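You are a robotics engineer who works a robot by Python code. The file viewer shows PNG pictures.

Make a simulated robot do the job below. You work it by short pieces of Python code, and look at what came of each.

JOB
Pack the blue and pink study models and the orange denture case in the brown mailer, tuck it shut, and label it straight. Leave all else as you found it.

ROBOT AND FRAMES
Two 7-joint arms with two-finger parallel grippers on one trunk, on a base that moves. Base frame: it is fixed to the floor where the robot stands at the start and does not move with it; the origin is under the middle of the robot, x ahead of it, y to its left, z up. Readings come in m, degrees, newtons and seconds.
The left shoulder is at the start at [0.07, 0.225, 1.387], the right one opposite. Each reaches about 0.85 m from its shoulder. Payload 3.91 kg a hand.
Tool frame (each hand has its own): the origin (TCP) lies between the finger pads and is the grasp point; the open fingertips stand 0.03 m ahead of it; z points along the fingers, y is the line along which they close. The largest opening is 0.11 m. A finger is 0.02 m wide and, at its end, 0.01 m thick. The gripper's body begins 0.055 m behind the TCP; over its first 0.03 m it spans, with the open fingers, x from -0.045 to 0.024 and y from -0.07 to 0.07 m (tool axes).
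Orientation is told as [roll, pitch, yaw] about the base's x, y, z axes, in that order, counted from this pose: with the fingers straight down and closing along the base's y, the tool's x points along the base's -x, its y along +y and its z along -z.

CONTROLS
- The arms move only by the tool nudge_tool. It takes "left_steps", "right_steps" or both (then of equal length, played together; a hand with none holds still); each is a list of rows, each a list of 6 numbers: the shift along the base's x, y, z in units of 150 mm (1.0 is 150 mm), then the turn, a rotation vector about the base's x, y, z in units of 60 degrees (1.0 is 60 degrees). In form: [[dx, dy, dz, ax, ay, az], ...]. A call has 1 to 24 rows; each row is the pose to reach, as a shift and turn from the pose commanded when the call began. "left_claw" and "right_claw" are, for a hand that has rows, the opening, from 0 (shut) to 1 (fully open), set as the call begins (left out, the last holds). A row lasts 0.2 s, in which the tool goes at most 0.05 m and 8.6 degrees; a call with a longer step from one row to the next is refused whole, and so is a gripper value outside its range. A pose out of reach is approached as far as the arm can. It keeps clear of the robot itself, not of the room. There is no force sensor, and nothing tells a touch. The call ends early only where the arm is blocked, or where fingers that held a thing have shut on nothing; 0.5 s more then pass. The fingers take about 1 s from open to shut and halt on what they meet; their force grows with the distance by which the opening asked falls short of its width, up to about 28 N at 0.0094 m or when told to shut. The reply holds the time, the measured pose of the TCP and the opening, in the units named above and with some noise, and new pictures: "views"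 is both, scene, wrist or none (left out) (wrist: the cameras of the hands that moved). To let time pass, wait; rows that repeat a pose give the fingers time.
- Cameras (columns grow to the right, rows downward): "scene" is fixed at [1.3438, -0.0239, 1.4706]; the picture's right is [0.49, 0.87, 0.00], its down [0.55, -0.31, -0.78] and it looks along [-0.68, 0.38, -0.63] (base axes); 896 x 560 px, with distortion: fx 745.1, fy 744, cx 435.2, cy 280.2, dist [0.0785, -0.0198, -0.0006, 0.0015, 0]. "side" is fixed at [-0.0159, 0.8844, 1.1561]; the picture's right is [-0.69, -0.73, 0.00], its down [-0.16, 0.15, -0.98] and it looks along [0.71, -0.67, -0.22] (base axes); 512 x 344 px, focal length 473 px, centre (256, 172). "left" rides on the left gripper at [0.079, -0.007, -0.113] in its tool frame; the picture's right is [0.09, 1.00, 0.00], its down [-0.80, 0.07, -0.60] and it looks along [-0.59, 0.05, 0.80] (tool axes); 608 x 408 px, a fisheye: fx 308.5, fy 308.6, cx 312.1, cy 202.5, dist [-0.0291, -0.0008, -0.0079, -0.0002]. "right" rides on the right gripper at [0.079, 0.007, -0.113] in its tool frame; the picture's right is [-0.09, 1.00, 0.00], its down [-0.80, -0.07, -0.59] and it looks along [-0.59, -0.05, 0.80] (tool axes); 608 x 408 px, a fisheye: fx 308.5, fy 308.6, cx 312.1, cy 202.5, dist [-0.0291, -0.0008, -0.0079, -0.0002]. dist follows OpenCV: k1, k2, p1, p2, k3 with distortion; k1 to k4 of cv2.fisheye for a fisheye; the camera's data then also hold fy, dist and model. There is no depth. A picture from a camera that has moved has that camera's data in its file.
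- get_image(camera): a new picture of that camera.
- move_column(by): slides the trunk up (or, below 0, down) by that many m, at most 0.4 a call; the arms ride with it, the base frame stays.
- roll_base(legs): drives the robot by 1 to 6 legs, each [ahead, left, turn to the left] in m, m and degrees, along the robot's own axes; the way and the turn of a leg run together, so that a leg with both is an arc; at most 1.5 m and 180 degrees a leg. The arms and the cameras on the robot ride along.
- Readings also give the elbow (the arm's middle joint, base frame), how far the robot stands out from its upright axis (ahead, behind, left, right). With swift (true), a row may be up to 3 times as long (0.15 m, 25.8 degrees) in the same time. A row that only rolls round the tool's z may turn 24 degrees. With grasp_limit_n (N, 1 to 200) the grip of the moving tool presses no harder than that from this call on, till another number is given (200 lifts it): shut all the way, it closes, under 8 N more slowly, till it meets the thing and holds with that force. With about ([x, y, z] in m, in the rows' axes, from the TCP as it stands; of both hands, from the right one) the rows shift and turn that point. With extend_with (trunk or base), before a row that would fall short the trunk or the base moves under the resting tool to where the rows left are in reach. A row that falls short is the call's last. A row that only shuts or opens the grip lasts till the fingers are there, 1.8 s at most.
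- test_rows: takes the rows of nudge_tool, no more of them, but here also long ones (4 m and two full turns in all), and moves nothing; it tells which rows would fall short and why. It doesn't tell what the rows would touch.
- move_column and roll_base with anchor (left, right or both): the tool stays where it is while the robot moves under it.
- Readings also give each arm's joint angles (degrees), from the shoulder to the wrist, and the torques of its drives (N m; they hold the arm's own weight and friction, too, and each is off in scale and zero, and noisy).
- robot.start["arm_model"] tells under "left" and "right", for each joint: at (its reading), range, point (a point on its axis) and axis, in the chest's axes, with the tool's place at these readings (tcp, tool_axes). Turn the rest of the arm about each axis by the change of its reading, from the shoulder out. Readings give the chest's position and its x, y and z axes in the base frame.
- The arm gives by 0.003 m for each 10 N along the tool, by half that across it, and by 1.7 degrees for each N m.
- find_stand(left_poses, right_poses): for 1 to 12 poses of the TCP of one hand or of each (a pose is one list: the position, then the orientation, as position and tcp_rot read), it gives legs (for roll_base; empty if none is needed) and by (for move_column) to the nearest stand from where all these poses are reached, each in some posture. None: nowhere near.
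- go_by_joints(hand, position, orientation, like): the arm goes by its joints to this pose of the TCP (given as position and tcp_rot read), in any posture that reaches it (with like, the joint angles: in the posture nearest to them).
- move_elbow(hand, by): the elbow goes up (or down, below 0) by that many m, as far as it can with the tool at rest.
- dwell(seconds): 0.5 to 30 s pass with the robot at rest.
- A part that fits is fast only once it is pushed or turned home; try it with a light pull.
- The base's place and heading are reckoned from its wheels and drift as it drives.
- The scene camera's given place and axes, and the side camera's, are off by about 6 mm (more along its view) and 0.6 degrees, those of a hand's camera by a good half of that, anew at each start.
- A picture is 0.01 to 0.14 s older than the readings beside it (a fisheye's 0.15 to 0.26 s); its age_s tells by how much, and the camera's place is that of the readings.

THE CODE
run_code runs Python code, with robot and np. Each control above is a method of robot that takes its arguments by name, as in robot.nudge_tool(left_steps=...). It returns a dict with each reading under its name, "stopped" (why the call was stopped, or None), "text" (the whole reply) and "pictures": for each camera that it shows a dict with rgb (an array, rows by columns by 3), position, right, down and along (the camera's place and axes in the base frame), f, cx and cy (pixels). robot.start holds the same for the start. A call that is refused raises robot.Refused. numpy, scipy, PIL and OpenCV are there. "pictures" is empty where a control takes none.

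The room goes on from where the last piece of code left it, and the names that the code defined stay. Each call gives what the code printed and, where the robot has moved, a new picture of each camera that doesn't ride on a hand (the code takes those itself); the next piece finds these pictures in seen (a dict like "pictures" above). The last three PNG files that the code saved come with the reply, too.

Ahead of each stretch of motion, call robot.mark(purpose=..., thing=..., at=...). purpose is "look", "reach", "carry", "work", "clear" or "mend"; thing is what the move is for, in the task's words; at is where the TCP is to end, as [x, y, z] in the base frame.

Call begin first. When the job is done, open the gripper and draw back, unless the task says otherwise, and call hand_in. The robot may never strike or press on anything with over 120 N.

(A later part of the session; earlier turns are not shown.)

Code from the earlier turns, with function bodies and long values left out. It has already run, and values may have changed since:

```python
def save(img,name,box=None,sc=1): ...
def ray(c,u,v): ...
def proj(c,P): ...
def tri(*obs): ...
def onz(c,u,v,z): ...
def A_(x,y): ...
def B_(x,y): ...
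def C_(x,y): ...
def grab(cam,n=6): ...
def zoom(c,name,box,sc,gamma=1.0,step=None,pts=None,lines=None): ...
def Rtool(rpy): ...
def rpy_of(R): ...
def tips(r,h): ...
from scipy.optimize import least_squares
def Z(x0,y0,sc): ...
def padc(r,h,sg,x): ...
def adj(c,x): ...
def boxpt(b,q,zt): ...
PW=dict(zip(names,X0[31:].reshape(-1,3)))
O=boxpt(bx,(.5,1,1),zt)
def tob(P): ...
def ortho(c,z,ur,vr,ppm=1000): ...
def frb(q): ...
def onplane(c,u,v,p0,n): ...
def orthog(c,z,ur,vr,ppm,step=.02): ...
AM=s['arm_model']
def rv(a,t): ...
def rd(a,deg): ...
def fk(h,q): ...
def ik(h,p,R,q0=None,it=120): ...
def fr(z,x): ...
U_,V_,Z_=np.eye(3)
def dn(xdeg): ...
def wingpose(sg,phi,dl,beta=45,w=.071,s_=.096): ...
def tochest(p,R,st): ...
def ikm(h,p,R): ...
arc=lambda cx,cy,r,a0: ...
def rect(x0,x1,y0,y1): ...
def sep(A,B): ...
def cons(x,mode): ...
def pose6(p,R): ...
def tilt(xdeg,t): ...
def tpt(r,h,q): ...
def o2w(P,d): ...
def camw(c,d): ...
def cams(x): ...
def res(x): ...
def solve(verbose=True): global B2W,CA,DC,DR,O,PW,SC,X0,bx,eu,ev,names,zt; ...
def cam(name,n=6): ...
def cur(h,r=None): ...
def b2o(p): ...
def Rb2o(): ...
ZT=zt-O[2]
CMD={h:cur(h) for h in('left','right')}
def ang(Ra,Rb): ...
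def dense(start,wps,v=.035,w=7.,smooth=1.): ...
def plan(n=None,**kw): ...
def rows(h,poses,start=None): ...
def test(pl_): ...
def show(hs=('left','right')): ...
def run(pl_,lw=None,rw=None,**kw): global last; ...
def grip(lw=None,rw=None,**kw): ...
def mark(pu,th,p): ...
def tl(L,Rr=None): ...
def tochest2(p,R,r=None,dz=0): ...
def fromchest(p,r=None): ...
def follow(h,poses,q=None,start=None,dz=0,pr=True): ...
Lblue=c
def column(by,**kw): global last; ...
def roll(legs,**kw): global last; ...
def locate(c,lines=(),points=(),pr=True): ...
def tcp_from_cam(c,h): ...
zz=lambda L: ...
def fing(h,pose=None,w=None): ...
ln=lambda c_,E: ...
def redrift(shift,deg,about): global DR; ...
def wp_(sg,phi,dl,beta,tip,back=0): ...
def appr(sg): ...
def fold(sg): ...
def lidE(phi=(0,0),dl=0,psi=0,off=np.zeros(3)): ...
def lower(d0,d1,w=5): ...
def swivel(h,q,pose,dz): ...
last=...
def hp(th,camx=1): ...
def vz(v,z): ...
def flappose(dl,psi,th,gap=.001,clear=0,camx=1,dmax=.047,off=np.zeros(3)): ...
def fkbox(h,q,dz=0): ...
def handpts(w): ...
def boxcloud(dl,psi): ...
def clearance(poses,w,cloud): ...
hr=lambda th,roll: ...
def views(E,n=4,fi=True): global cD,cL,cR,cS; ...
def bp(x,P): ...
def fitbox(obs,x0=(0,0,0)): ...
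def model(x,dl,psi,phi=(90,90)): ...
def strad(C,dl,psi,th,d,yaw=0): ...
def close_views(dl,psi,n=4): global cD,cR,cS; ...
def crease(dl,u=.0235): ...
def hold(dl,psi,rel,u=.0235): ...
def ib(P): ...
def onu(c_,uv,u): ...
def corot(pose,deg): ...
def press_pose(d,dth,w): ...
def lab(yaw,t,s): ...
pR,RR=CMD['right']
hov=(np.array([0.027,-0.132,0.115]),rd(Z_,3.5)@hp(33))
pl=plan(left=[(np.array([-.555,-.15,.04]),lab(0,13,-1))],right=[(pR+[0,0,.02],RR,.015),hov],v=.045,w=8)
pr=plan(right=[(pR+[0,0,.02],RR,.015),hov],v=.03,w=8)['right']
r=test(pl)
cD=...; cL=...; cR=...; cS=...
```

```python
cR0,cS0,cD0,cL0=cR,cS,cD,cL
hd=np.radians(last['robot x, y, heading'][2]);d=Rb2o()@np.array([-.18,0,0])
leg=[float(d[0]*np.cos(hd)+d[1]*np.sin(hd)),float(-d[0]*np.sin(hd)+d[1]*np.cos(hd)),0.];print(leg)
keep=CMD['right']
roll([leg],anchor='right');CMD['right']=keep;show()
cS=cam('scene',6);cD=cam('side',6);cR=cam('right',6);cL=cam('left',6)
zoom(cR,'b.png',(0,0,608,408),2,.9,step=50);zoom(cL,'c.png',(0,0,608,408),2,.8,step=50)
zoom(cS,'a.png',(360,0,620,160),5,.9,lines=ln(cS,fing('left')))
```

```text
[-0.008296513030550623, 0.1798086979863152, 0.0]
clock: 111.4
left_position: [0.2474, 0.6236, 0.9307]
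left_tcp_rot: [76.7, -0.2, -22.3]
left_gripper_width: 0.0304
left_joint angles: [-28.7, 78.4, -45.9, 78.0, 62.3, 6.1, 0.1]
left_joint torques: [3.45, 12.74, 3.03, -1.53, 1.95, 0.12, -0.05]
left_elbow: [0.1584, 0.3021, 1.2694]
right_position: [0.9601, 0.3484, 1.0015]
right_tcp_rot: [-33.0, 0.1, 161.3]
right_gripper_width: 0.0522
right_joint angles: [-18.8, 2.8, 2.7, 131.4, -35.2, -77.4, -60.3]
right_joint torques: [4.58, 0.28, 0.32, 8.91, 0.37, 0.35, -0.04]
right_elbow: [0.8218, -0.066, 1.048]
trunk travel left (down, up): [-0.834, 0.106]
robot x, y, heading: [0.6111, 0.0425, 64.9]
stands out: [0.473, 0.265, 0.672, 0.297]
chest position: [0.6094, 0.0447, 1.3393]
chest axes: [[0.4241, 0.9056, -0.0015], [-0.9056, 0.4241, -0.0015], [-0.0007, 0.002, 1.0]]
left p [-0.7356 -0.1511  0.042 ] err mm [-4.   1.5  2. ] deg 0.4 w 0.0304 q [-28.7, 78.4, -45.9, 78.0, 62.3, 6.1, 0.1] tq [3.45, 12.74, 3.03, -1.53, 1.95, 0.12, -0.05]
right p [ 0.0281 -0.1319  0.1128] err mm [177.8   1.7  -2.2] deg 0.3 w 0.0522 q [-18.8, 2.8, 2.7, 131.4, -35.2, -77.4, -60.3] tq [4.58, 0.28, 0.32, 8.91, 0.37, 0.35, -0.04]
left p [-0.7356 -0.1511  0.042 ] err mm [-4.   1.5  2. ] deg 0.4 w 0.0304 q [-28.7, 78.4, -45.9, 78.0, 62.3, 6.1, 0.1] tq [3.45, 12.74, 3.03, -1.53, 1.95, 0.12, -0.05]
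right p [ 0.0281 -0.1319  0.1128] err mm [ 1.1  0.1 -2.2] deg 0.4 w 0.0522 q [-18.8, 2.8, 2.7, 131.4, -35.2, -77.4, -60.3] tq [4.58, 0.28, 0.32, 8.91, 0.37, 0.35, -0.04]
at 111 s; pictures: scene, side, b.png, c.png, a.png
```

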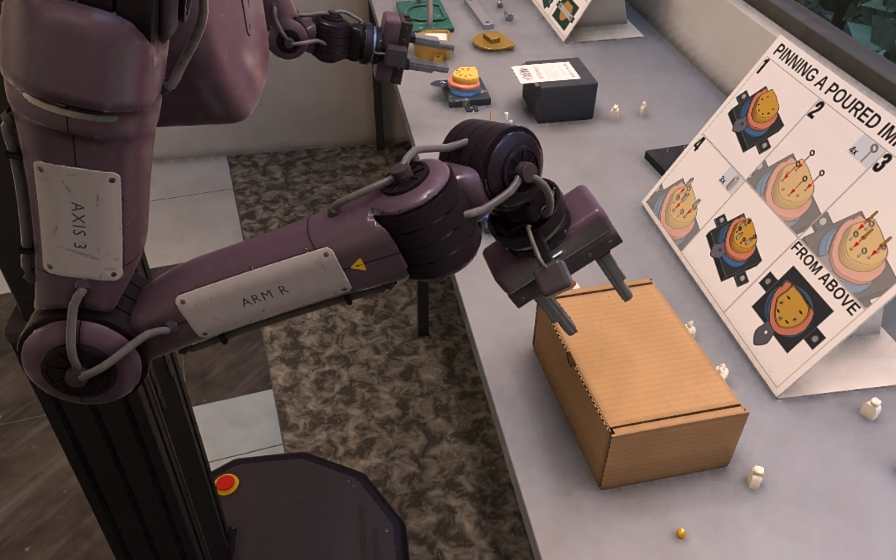

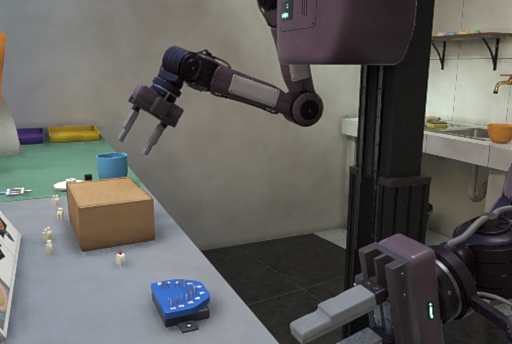

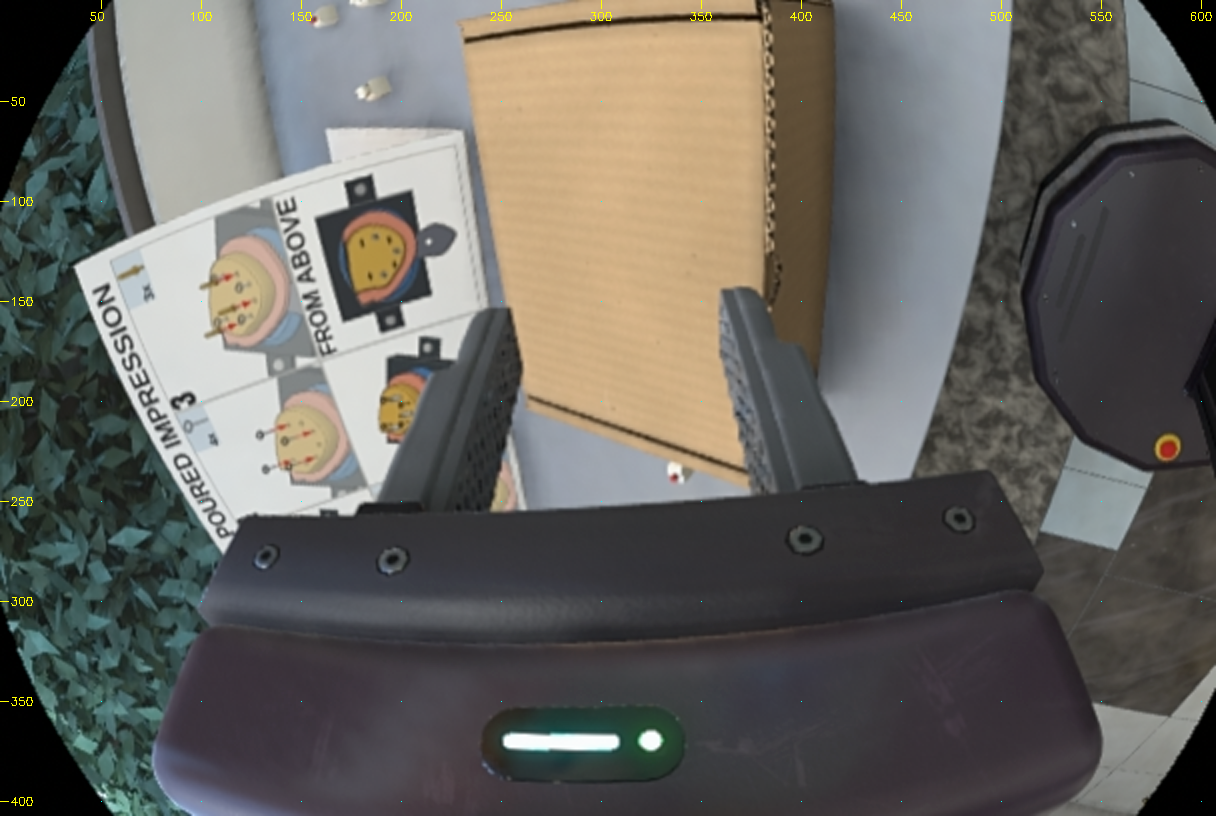

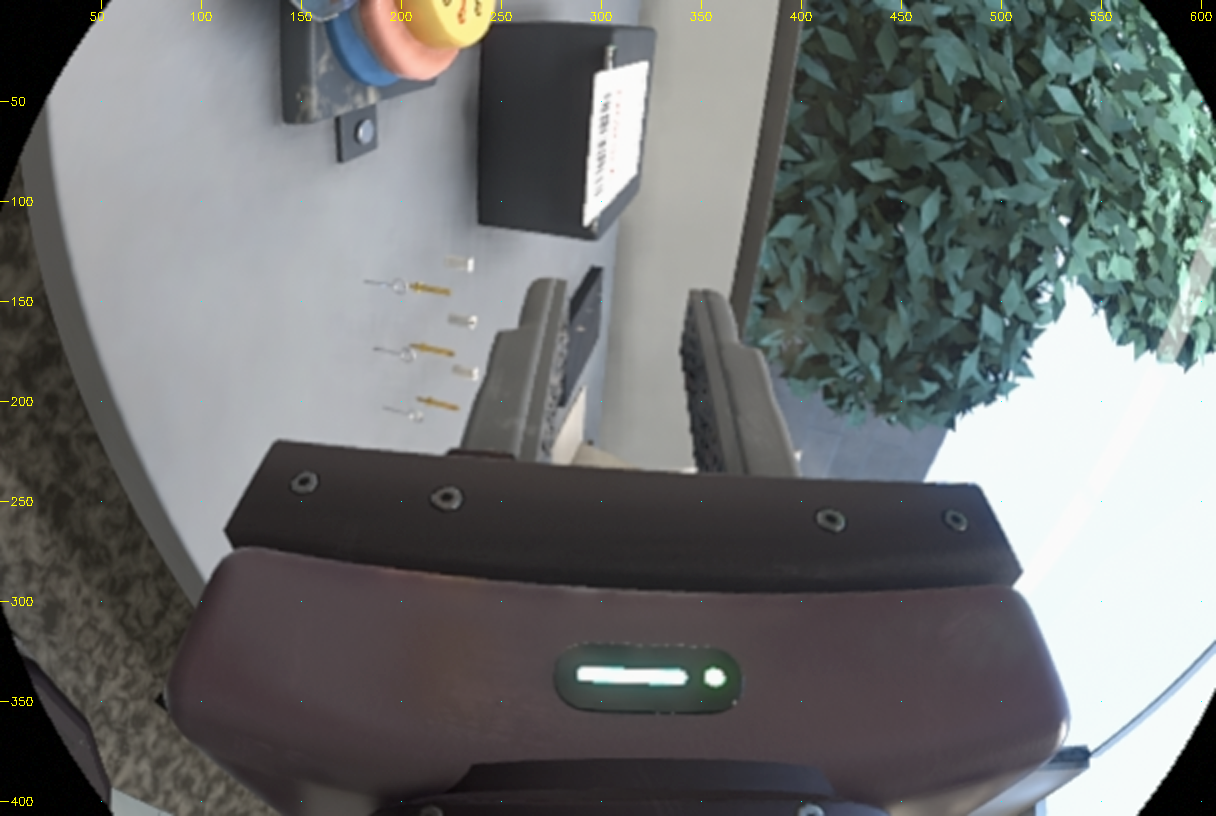

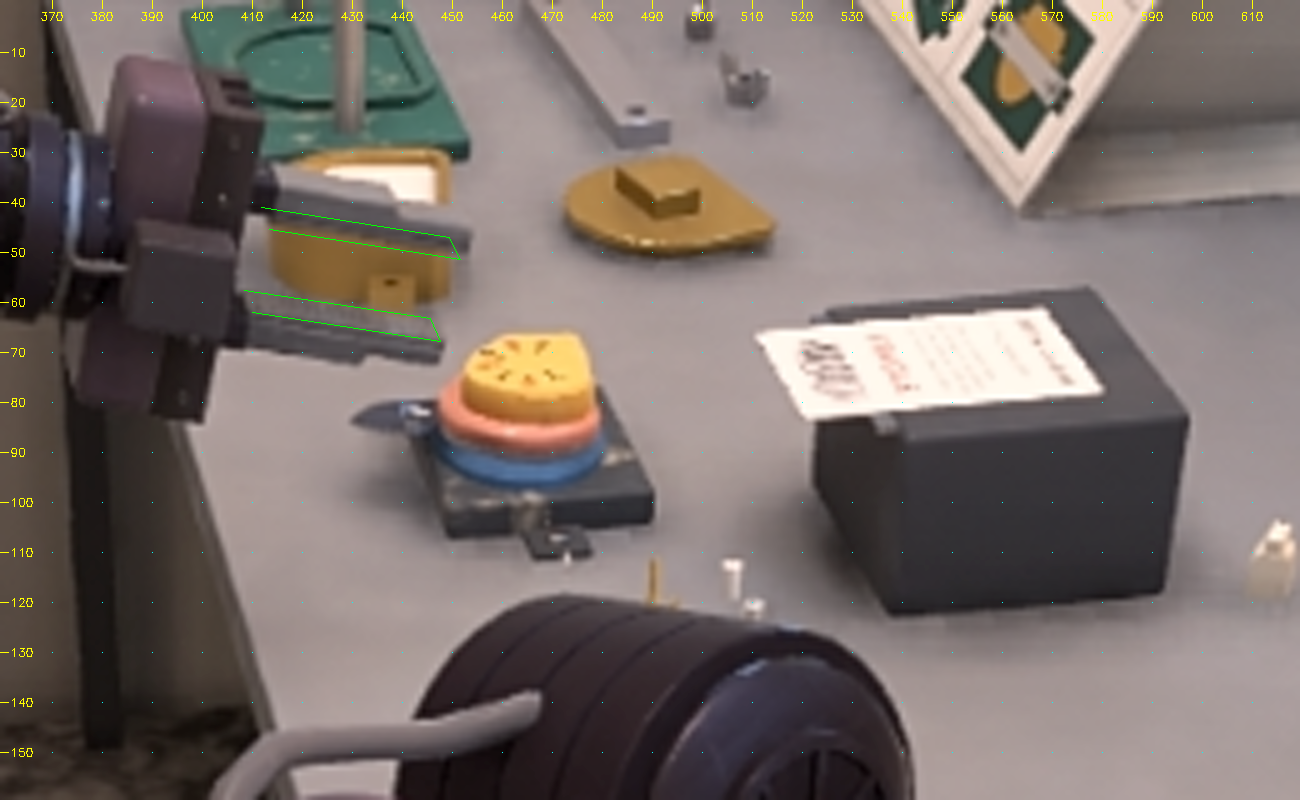

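```python
cL=cam('left',12);cR=cam('right',12);cL1=cL
zoom(cL,'a.png',(225,0,345,130),8,.8)
zoom(cS,'b.png',(500,50,610,130),10,.9)
zoom(cL,'c.png',(130,0,260,100),8,.8)
for h,c in(('left',cL),('right',cR)):
    try: print(h,tcp_from_cam(c,h))
    except Exception as e:
        try: print(h,tcp_from_cam(h,c))
        except Exception as e: print(e)
print(CMD)
```

```text
left (array([-0.7355, -0.1515,  0.0415]), array([[-1.    , -0.0049, -0.0028],
       [-0.0039,  0.2287,  0.9735],
       [-0.0041,  0.9735, -0.2288]]))
right (array([ 0.0277, -0.1328,  0.1135]), array([[ 0.9976,  0.0588, -0.0362],
       [ 0.069 , -0.8356,  0.545 ],
       [ 0.0018, -0.5462, -0.8377]]))
{'left': (array([-0.7316, -0.1526,  0.04  ]), array([[-1.    , -0.0004, -0.0017],
       [-0.0017,  0.225 ,  0.9744],
       [ 0.    ,  0.9744, -0.225 ]])), 'right': (array([ 0.027, -0.132,  0.115]), array([[ 0.9981,  0.0512, -0.0332],
       [ 0.061 , -0.8371,  0.5436],
       [ 0.    , -0.5446, -0.8387]]))}
at 111 s; pictures: a.png, b.png, c.png
```

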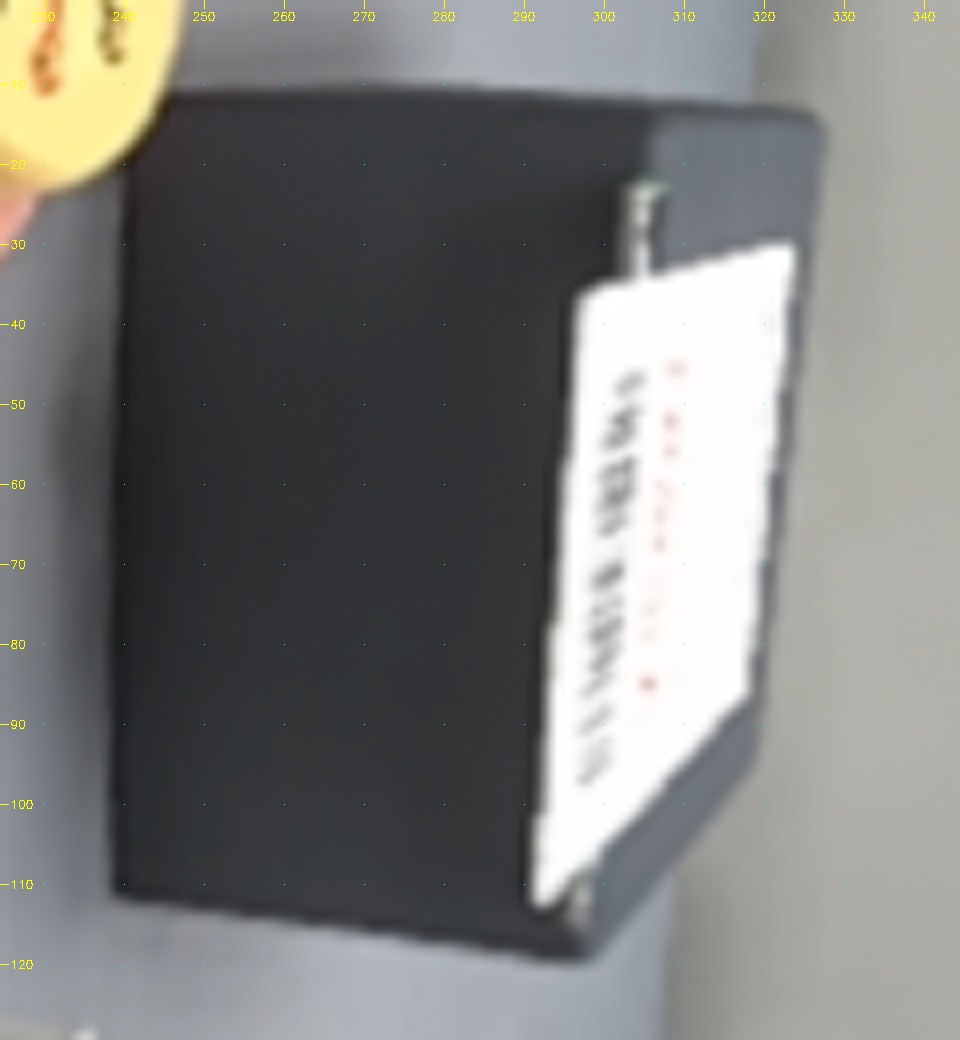

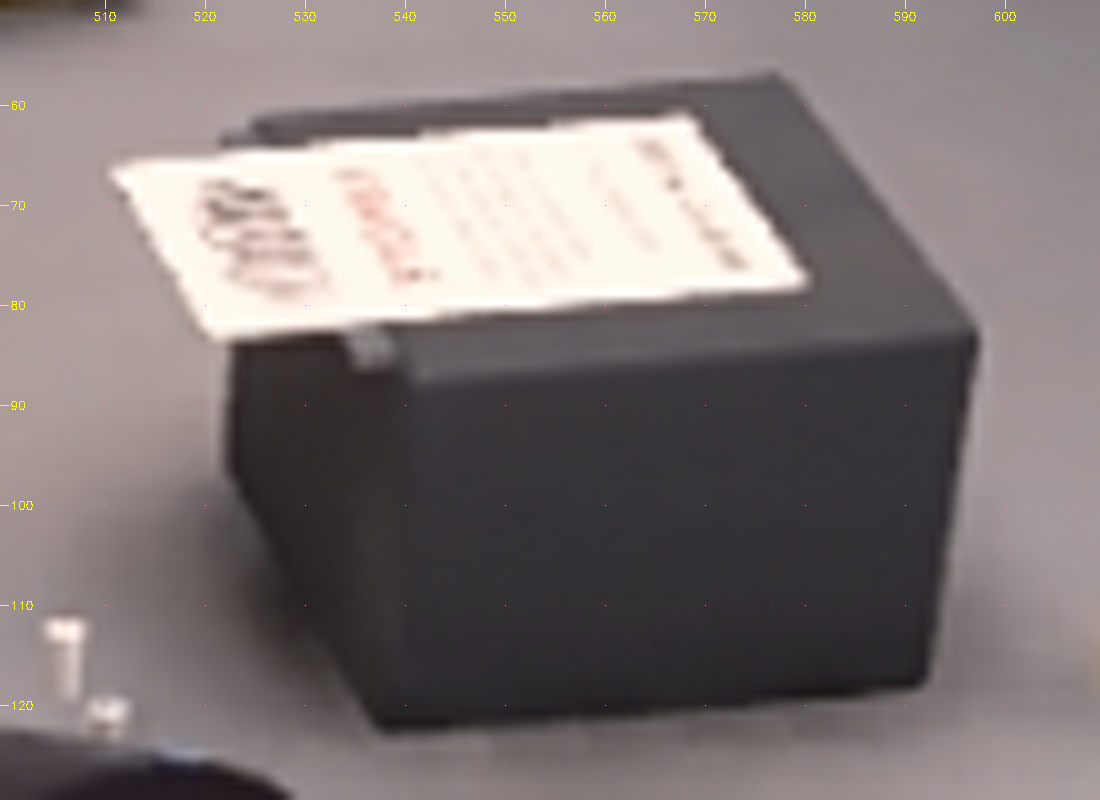

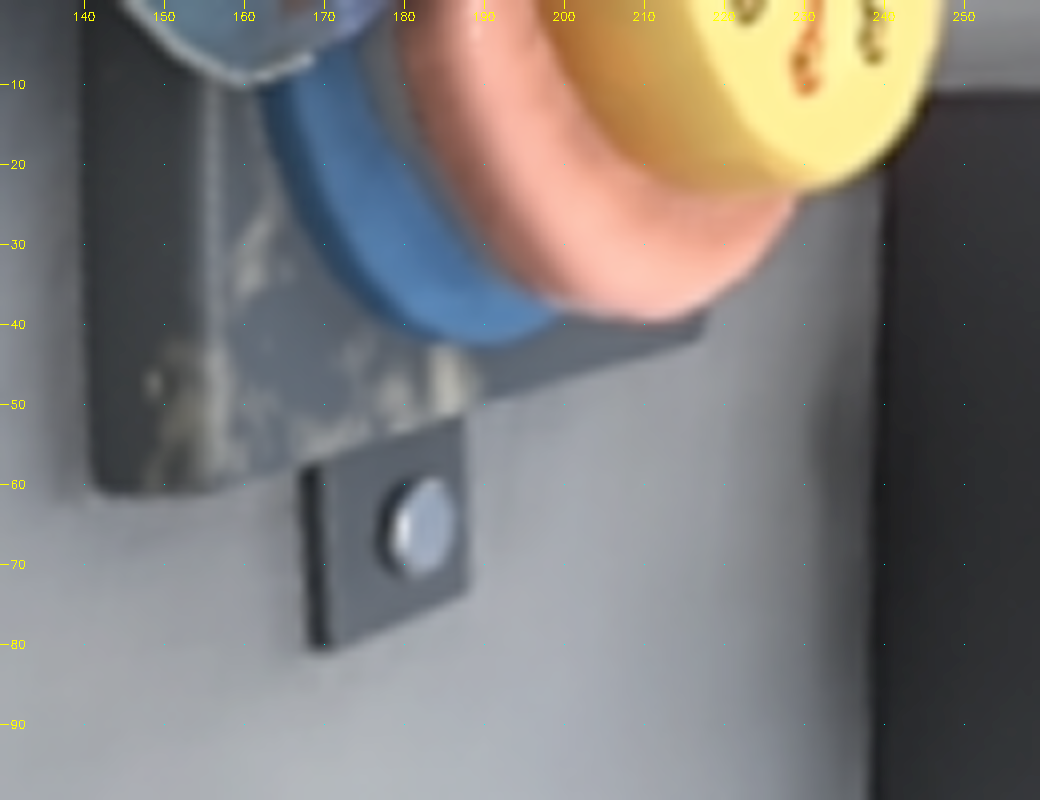

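```python
za=Z(225,0,8);zb=Z(500,50,10);zc=Z(130,0,8);zs=Z(420,30,5)
obs={'FL':((579,291),(107,167)),'FR':((531,912),(210,343)),'BR':((747,696),(810,285)),'BL':((795,243),(690,116)),
 'barR':((570,932),(354,362)),'barL':((620,183),(219,133)),'botFR':((112,897),(378,735)),'topFR':((585,966),(410,385)),'topFL':((650,115),(250,118))}
LB={}
for k,(a,b) in obs.items():
    P,e=tri((cL,*za(*a)),(cS,*zb(*b)));LB[k]=tob(P);print(k,LB[k],e)
print('width',np.linalg.norm(LB['FL']-LB['FR']),np.linalg.norm(LB['BL']-LB['BR']),'len',np.linalg.norm(LB['FL']-LB['BL']),np.linalg.norm(LB['FR']-LB['BR']))
for k,a in {'jig FR bottom':(93,492),'tab FR':(310,652),'tab BR':(468,592)}.items(): print(k,tob(onz(cL,*zc(*a),O[2]+ZT+(.003 if 'BR' in k else 0))))
print('yellow right',tob(onz(cL,*zc(810,188),O[2]+ZT+.055)),'pink',tob(onz(cL,*zc(650,320),O[2]+ZT+.035)))
for a in[(181,141),(186,174),(191,203),(203,143),(222,131)]: print('pin',tob(onz(cL,*a,O[2]+ZT)))
```

```text
FL [-0.7873  0.0082 -0.0171] [0.0005, 0.0005]
FR [-0.7094  0.0084 -0.0173] [0.0009, 0.0009]
BR [-0.7095  0.1229 -0.0157] [0.0013, 0.0013]
BL [-0.7868  0.1238 -0.0158] [0.0009, 0.0009]
barR [-0.6982  0.0326 -0.0183] [0.0006, 0.0006]
barL [-0.7996  0.0334 -0.0189] [0.0008, 0.0008]
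botFR [-0.6898  0.0415 -0.09  ] [0.0008, 0.0008]
topFR [-0.6897  0.0412 -0.0188] [0.0015, 0.0015]
topFL [-0.8082  0.0421 -0.0192] [0.0002, 0.0002]
width 0.07787406635664997 0.07725243636767835 len 0.1156568794612104 0.11448709696598881
jig FR bottom [-0.7837 -0.1142 -0.0871]
tab FR [-0.7613 -0.0859 -0.0871]
tab BR [-0.7615 -0.0634 -0.0841]
yellow right [-0.8042 -0.0901 -0.0321] pink [-0.7918 -0.0806 -0.0521]
pin [-0.7066 -0.0766 -0.0871]
pin [-0.6735 -0.0757 -0.0871]
pin [-0.6408 -0.0751 -0.0871]
pin [-0.6885 -0.0424 -0.0871]
pin [-0.6846 -0.0037 -0.0871]
at 111 s; pictures: none, as the robot has not moved
```

```python
pm,Rm=tcp_from_cam(cL,'left');print(tcp_from_cam(cL0,'left')[0])
CMD['left']=(np.array([-.7352,-.1516,.0405]),CMD['left'][1])
RL=lab(0,13,-1)
tipp=lambda T,R:(np.array(T,float)-.03*R[:,2],R)
pl=plan(left=[tipp([-.747,-.008,-.013],RL)],v=.035)
r=test(pl)
if 'every row' in r['text']:
    run(pl,lw=0.02)
    cS=cam('scene',6);cL=cam('left',12);cL2=cL
    zoom(cL,'a.png',(220,20,400,200),6,.8,pts=proj(cL,[frb(v) for v in LB.values()]))
    zoom(cS,'b.png',(420,30,620,150),6,.9,lines=ln(cS,fing('left')))
    print(tcp_from_cam(cL,'left'))
```

```text
[-0.556  -0.1514  0.0408]
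{'left': 6} every row is in reach
t 113.5
left p [-0.7495 -0.04   -0.005 ] err mm [-2.5 -2.8  1.2] deg 0.5 w 0.0216 q [-2.1, 60.2, -44.1, 55.5, 38.1, 20.1, -8.0] tq [7.41, 14.92, 4.36, 0.03, 1.91, 0.29, -0.06]
(array([-0.7488, -0.0405, -0.0057]), array([[-1.    , -0.0078, -0.0005],
       [-0.0023,  0.2283,  0.9736],
       [-0.0075,  0.9736, -0.2283]]))
at 114 s; pictures: scene, side, a.png, b.png
```

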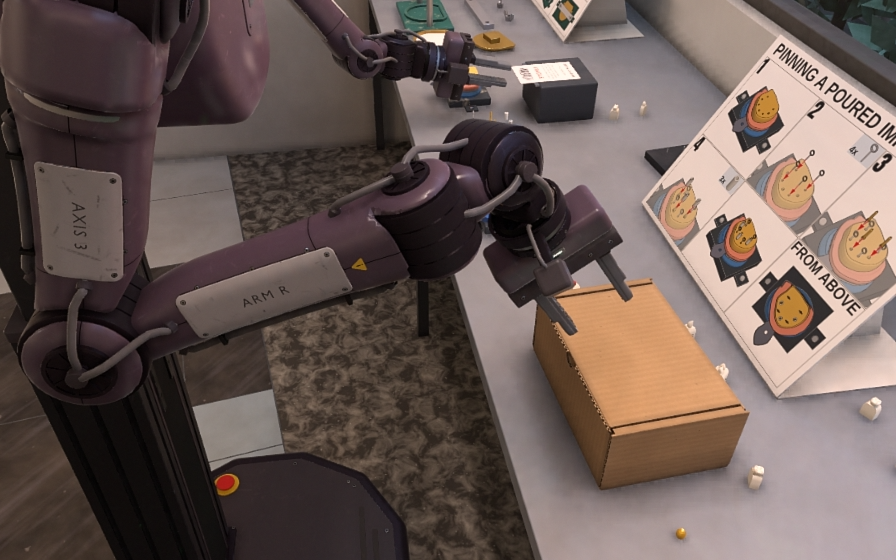

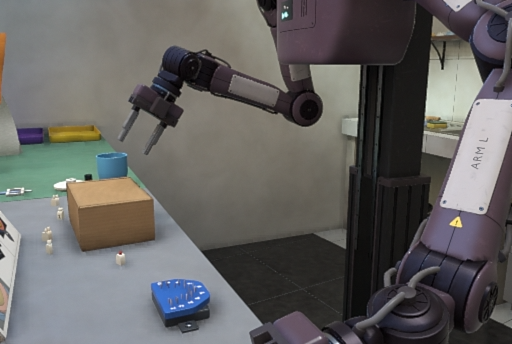

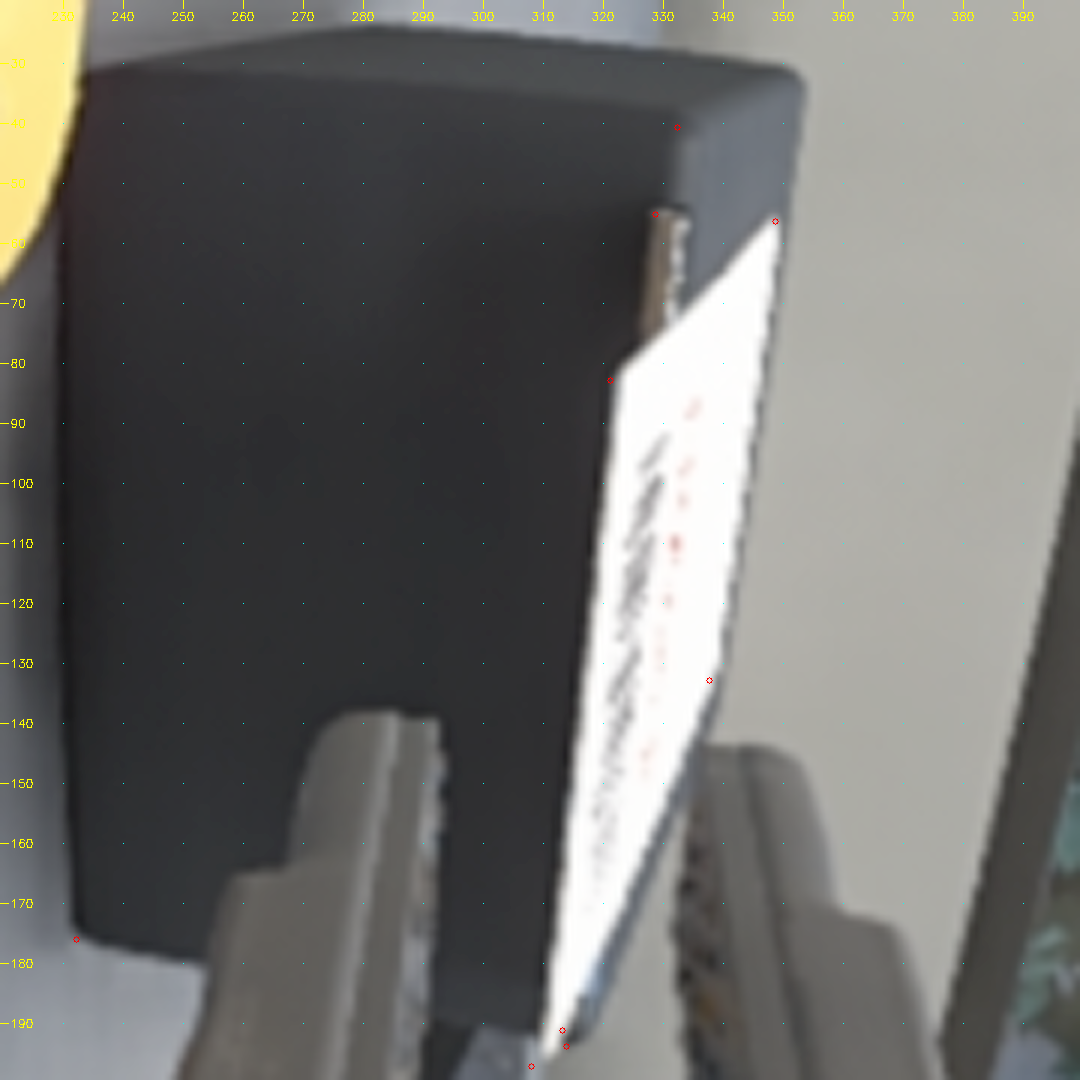

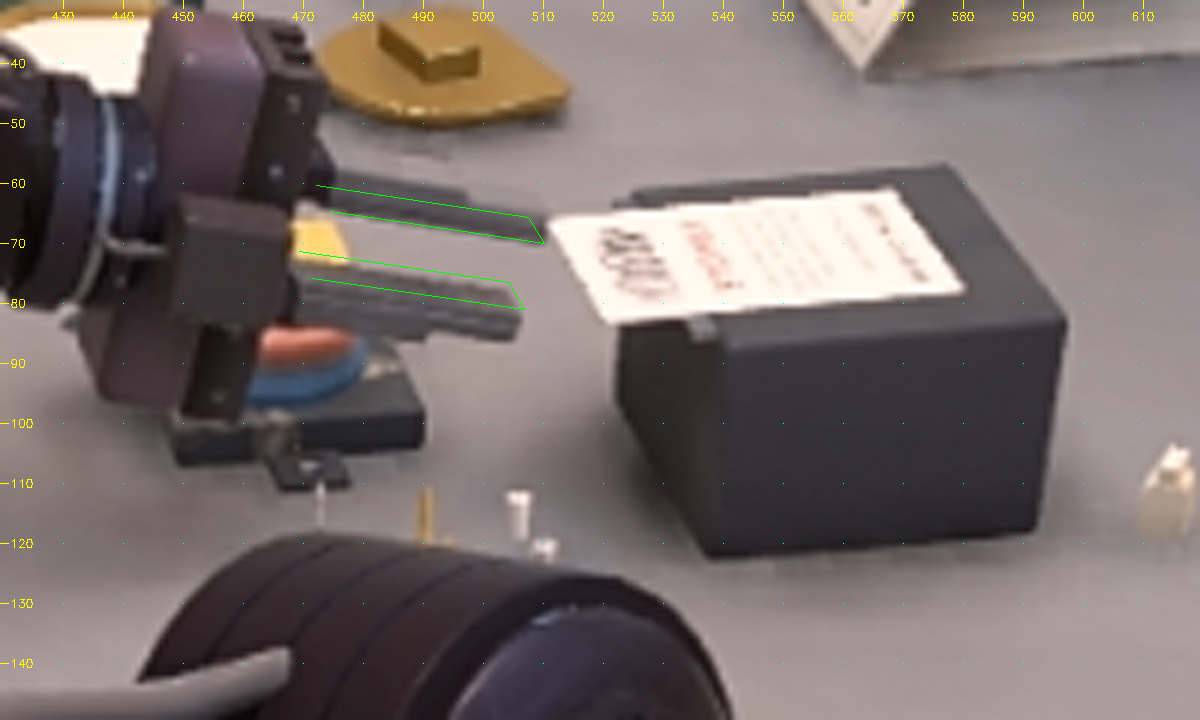

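```python
za=Z(220,20,6)
px={'FL':za(619,371),'FR':za(542,1062),'BL':za(778,218),'BR':za(719,680)}
pt,Rt=tcp_from_cam(cL,'left')
def labc(x):
    Q=rd(Z_,x[3]);c=np.array(x[:3])
    return {'FL':c+Q@[-.039,0,0],'FR':c+Q@[.039,0,0],'BL':c+Q@[-.039,.115,x[4]],'BR':c+Q@[.039,.115,x[4]]}
o=least_squares(lambda x:np.concatenate([proj(cL,frb(labc(x)[k]))-px[k] for k in px]+[[x[3]/.3]]),[-.748,.008,-.017,0,0],x_scale=[.001,.001,.001,.3,.001]);print(o.x,np.round(o.fun,1))
print('edge in tool',Rt.T@(o.x[:3]-pt),'from tip',o.x[:3]-(pt+.03*Rt[:,2]))
w=last['left_gripper_width']/2
print('tips proj',proj(cL,[frb(pt+Rt@[.01,s*w,.03]) for s in(-1,1)]),za(440,718),za(690,744))
```

```text
[-0.7489  0.009  -0.0164 -0.0999  0.0015] [ 0.2  0.4 -0.3 -0.   0.7 -0.3 -0.7 -0.3 -0.3]
edge in tool [0.0001 0.0009 0.0507] from tip [-0.0001  0.0203 -0.0038]
tips proj [[295.5269 142.7614]
 [336.346  146.1217]] (292.9166666666667, 139.25) (334.5833333333333, 143.58333333333331)
at 114 s; pictures: none, as the robot has not moved
```

```python
p,R=CMD['left']
pl=plan(left=[(p+[.001,.038,-.0015],R)],v=.02,smooth=.5)
r=test(pl)
if 'every row' in r['text'] and run(pl):
    cL=cam('left',6);cL3=cL;cS=cam('scene',4)
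    zoom(cL,'a.png',(240,40,420,240),5,.8)
    zoom(cS,'b.png',(420,30,620,150),6,.9)
```

```text
{'left': 3} every row is in reach
t 114.6
left p [-0.7486 -0.0003 -0.007 ] err mm [-2.6 -1.   0.7] deg 0.5 w 0.0216 q [6.2, 56.1, -45.1, 49.2, 32.2, 22.5, -11.0] tq [9.23, 13.82, 3.99, 0.33, 1.84, 0.17, -0.12]
at 115 s; pictures: scene, side, a.png, b.png
```

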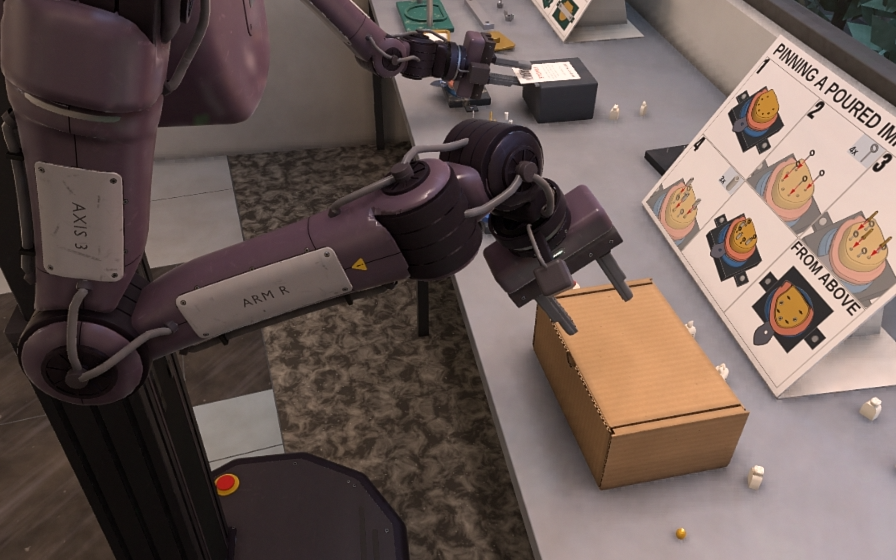

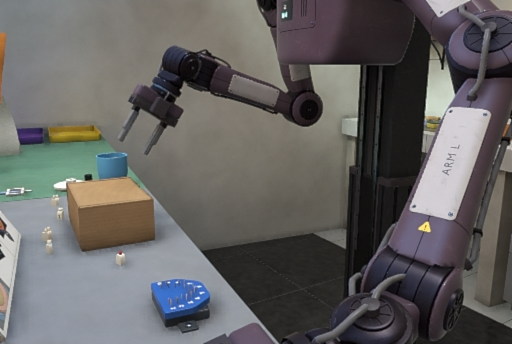

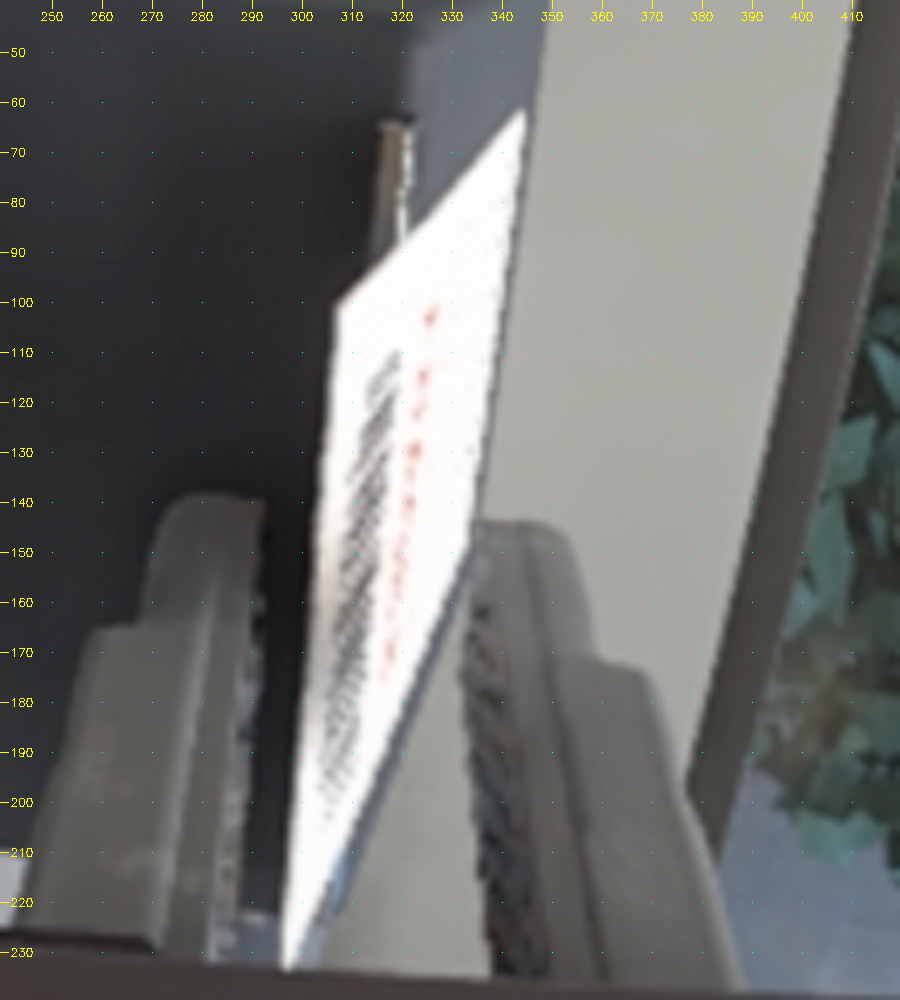

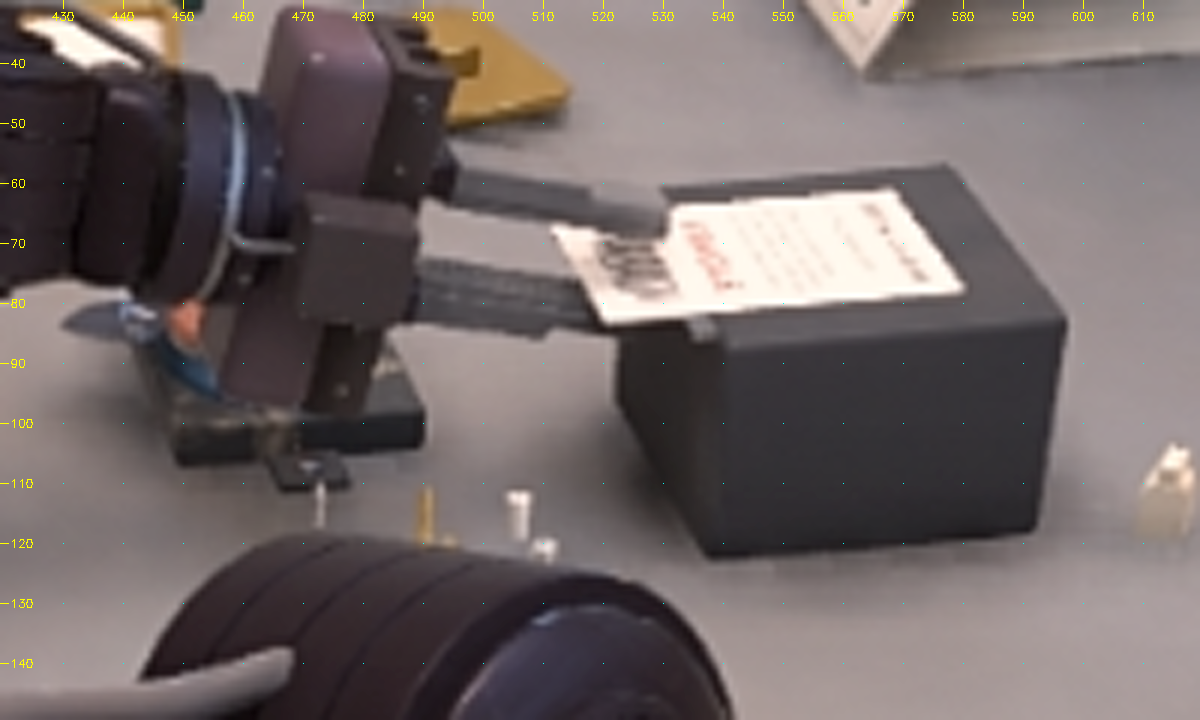

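```python
grip(lw=0.0,grasp_limit_n=20)
cL=cam('left',6);cL4=cL;cS=cam('scene',4)
zoom(cL,'a.png',(240,40,420,240),5,.8)
zoom(cS,'b.png',(420,30,620,150),6,.9)
```

```text
t 115.9
left p [-0.7485 -0.0003 -0.0038] err mm [-2.5 -1.1  3.9] deg 0.4 w 0.0002 q [6.3, 56.1, -45.0, 49.2, 32.5, 22.5, -11.1] tq [5.86, 12.34, 2.69, 0.83, 0.53, 0.0, -0.11]
at 116 s; pictures: scene, side, a.png, b.png
```

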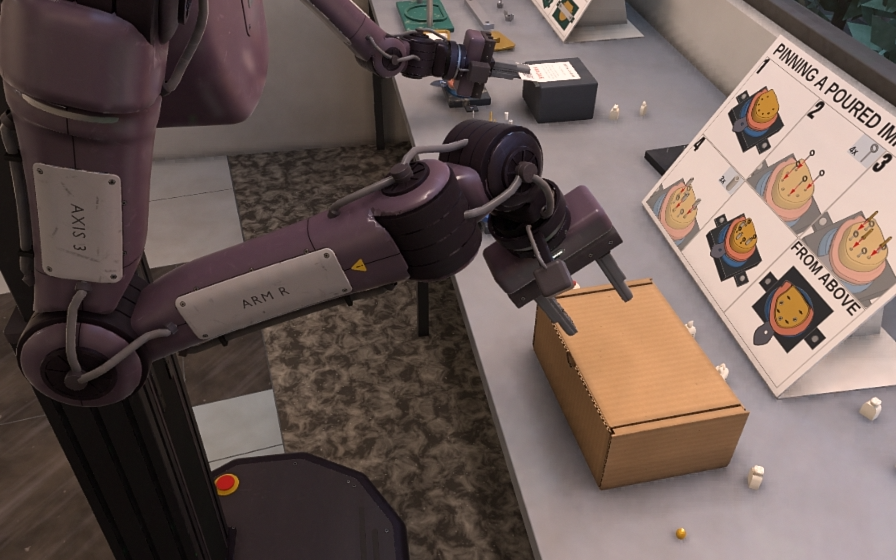

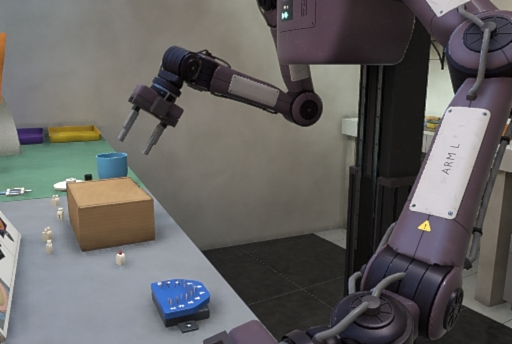

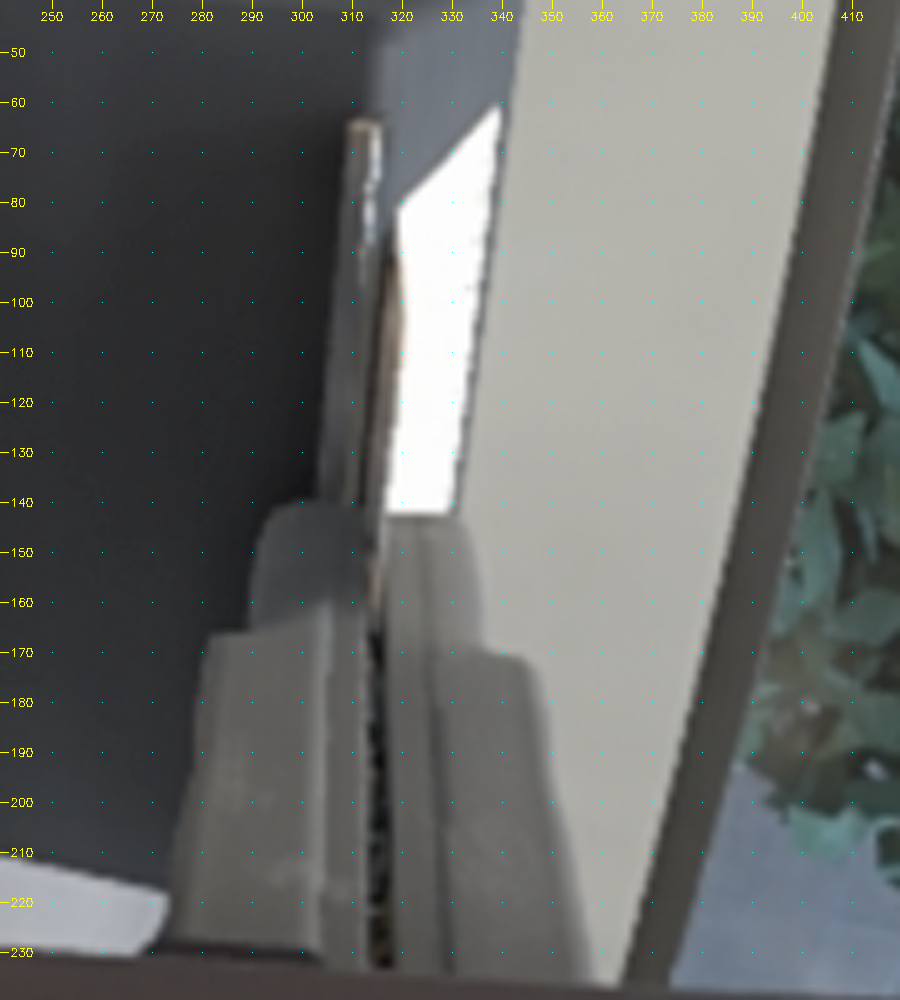

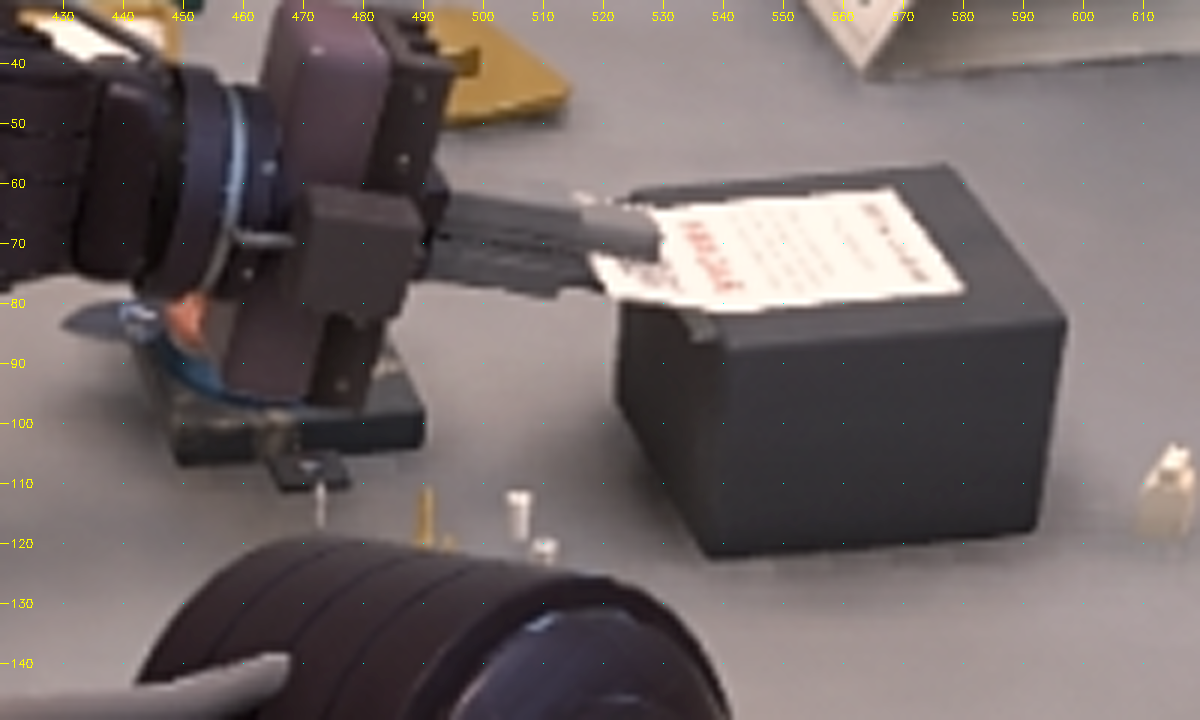

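```python
p,R=CMD['left']
pl={'left':[(p+[0,0,.006],R),(p+[0,0,.014],R),(p+[0,0,.024],R)]}
r=test(pl)
mark('carry','label',[-.066,-.058,.02])
if 'every row' in r['text'] and run(pl):
    cL=cam('left',6);cS=cam('scene',4)
    zoom(cL,'a.png',(220,40,400,240),5,.8)
    zoom(cS,'b.png',(420,10,620,130),6,.9)
```

```text
{'left': 3} every row is in reach
t 116.9
left p [-0.7481  0.0002  0.0186] err mm [-2.1 -0.6  2.3] deg 0.5 w 0.0002 q [3.3, 61.5, -44.4, 57.1, 32.2, 18.1, -9.9] tq [8.13, 14.93, 4.9, 0.97, 2.04, 0.16, -0.07]
at 117 s; pictures: scene, side, a.png, b.png
```

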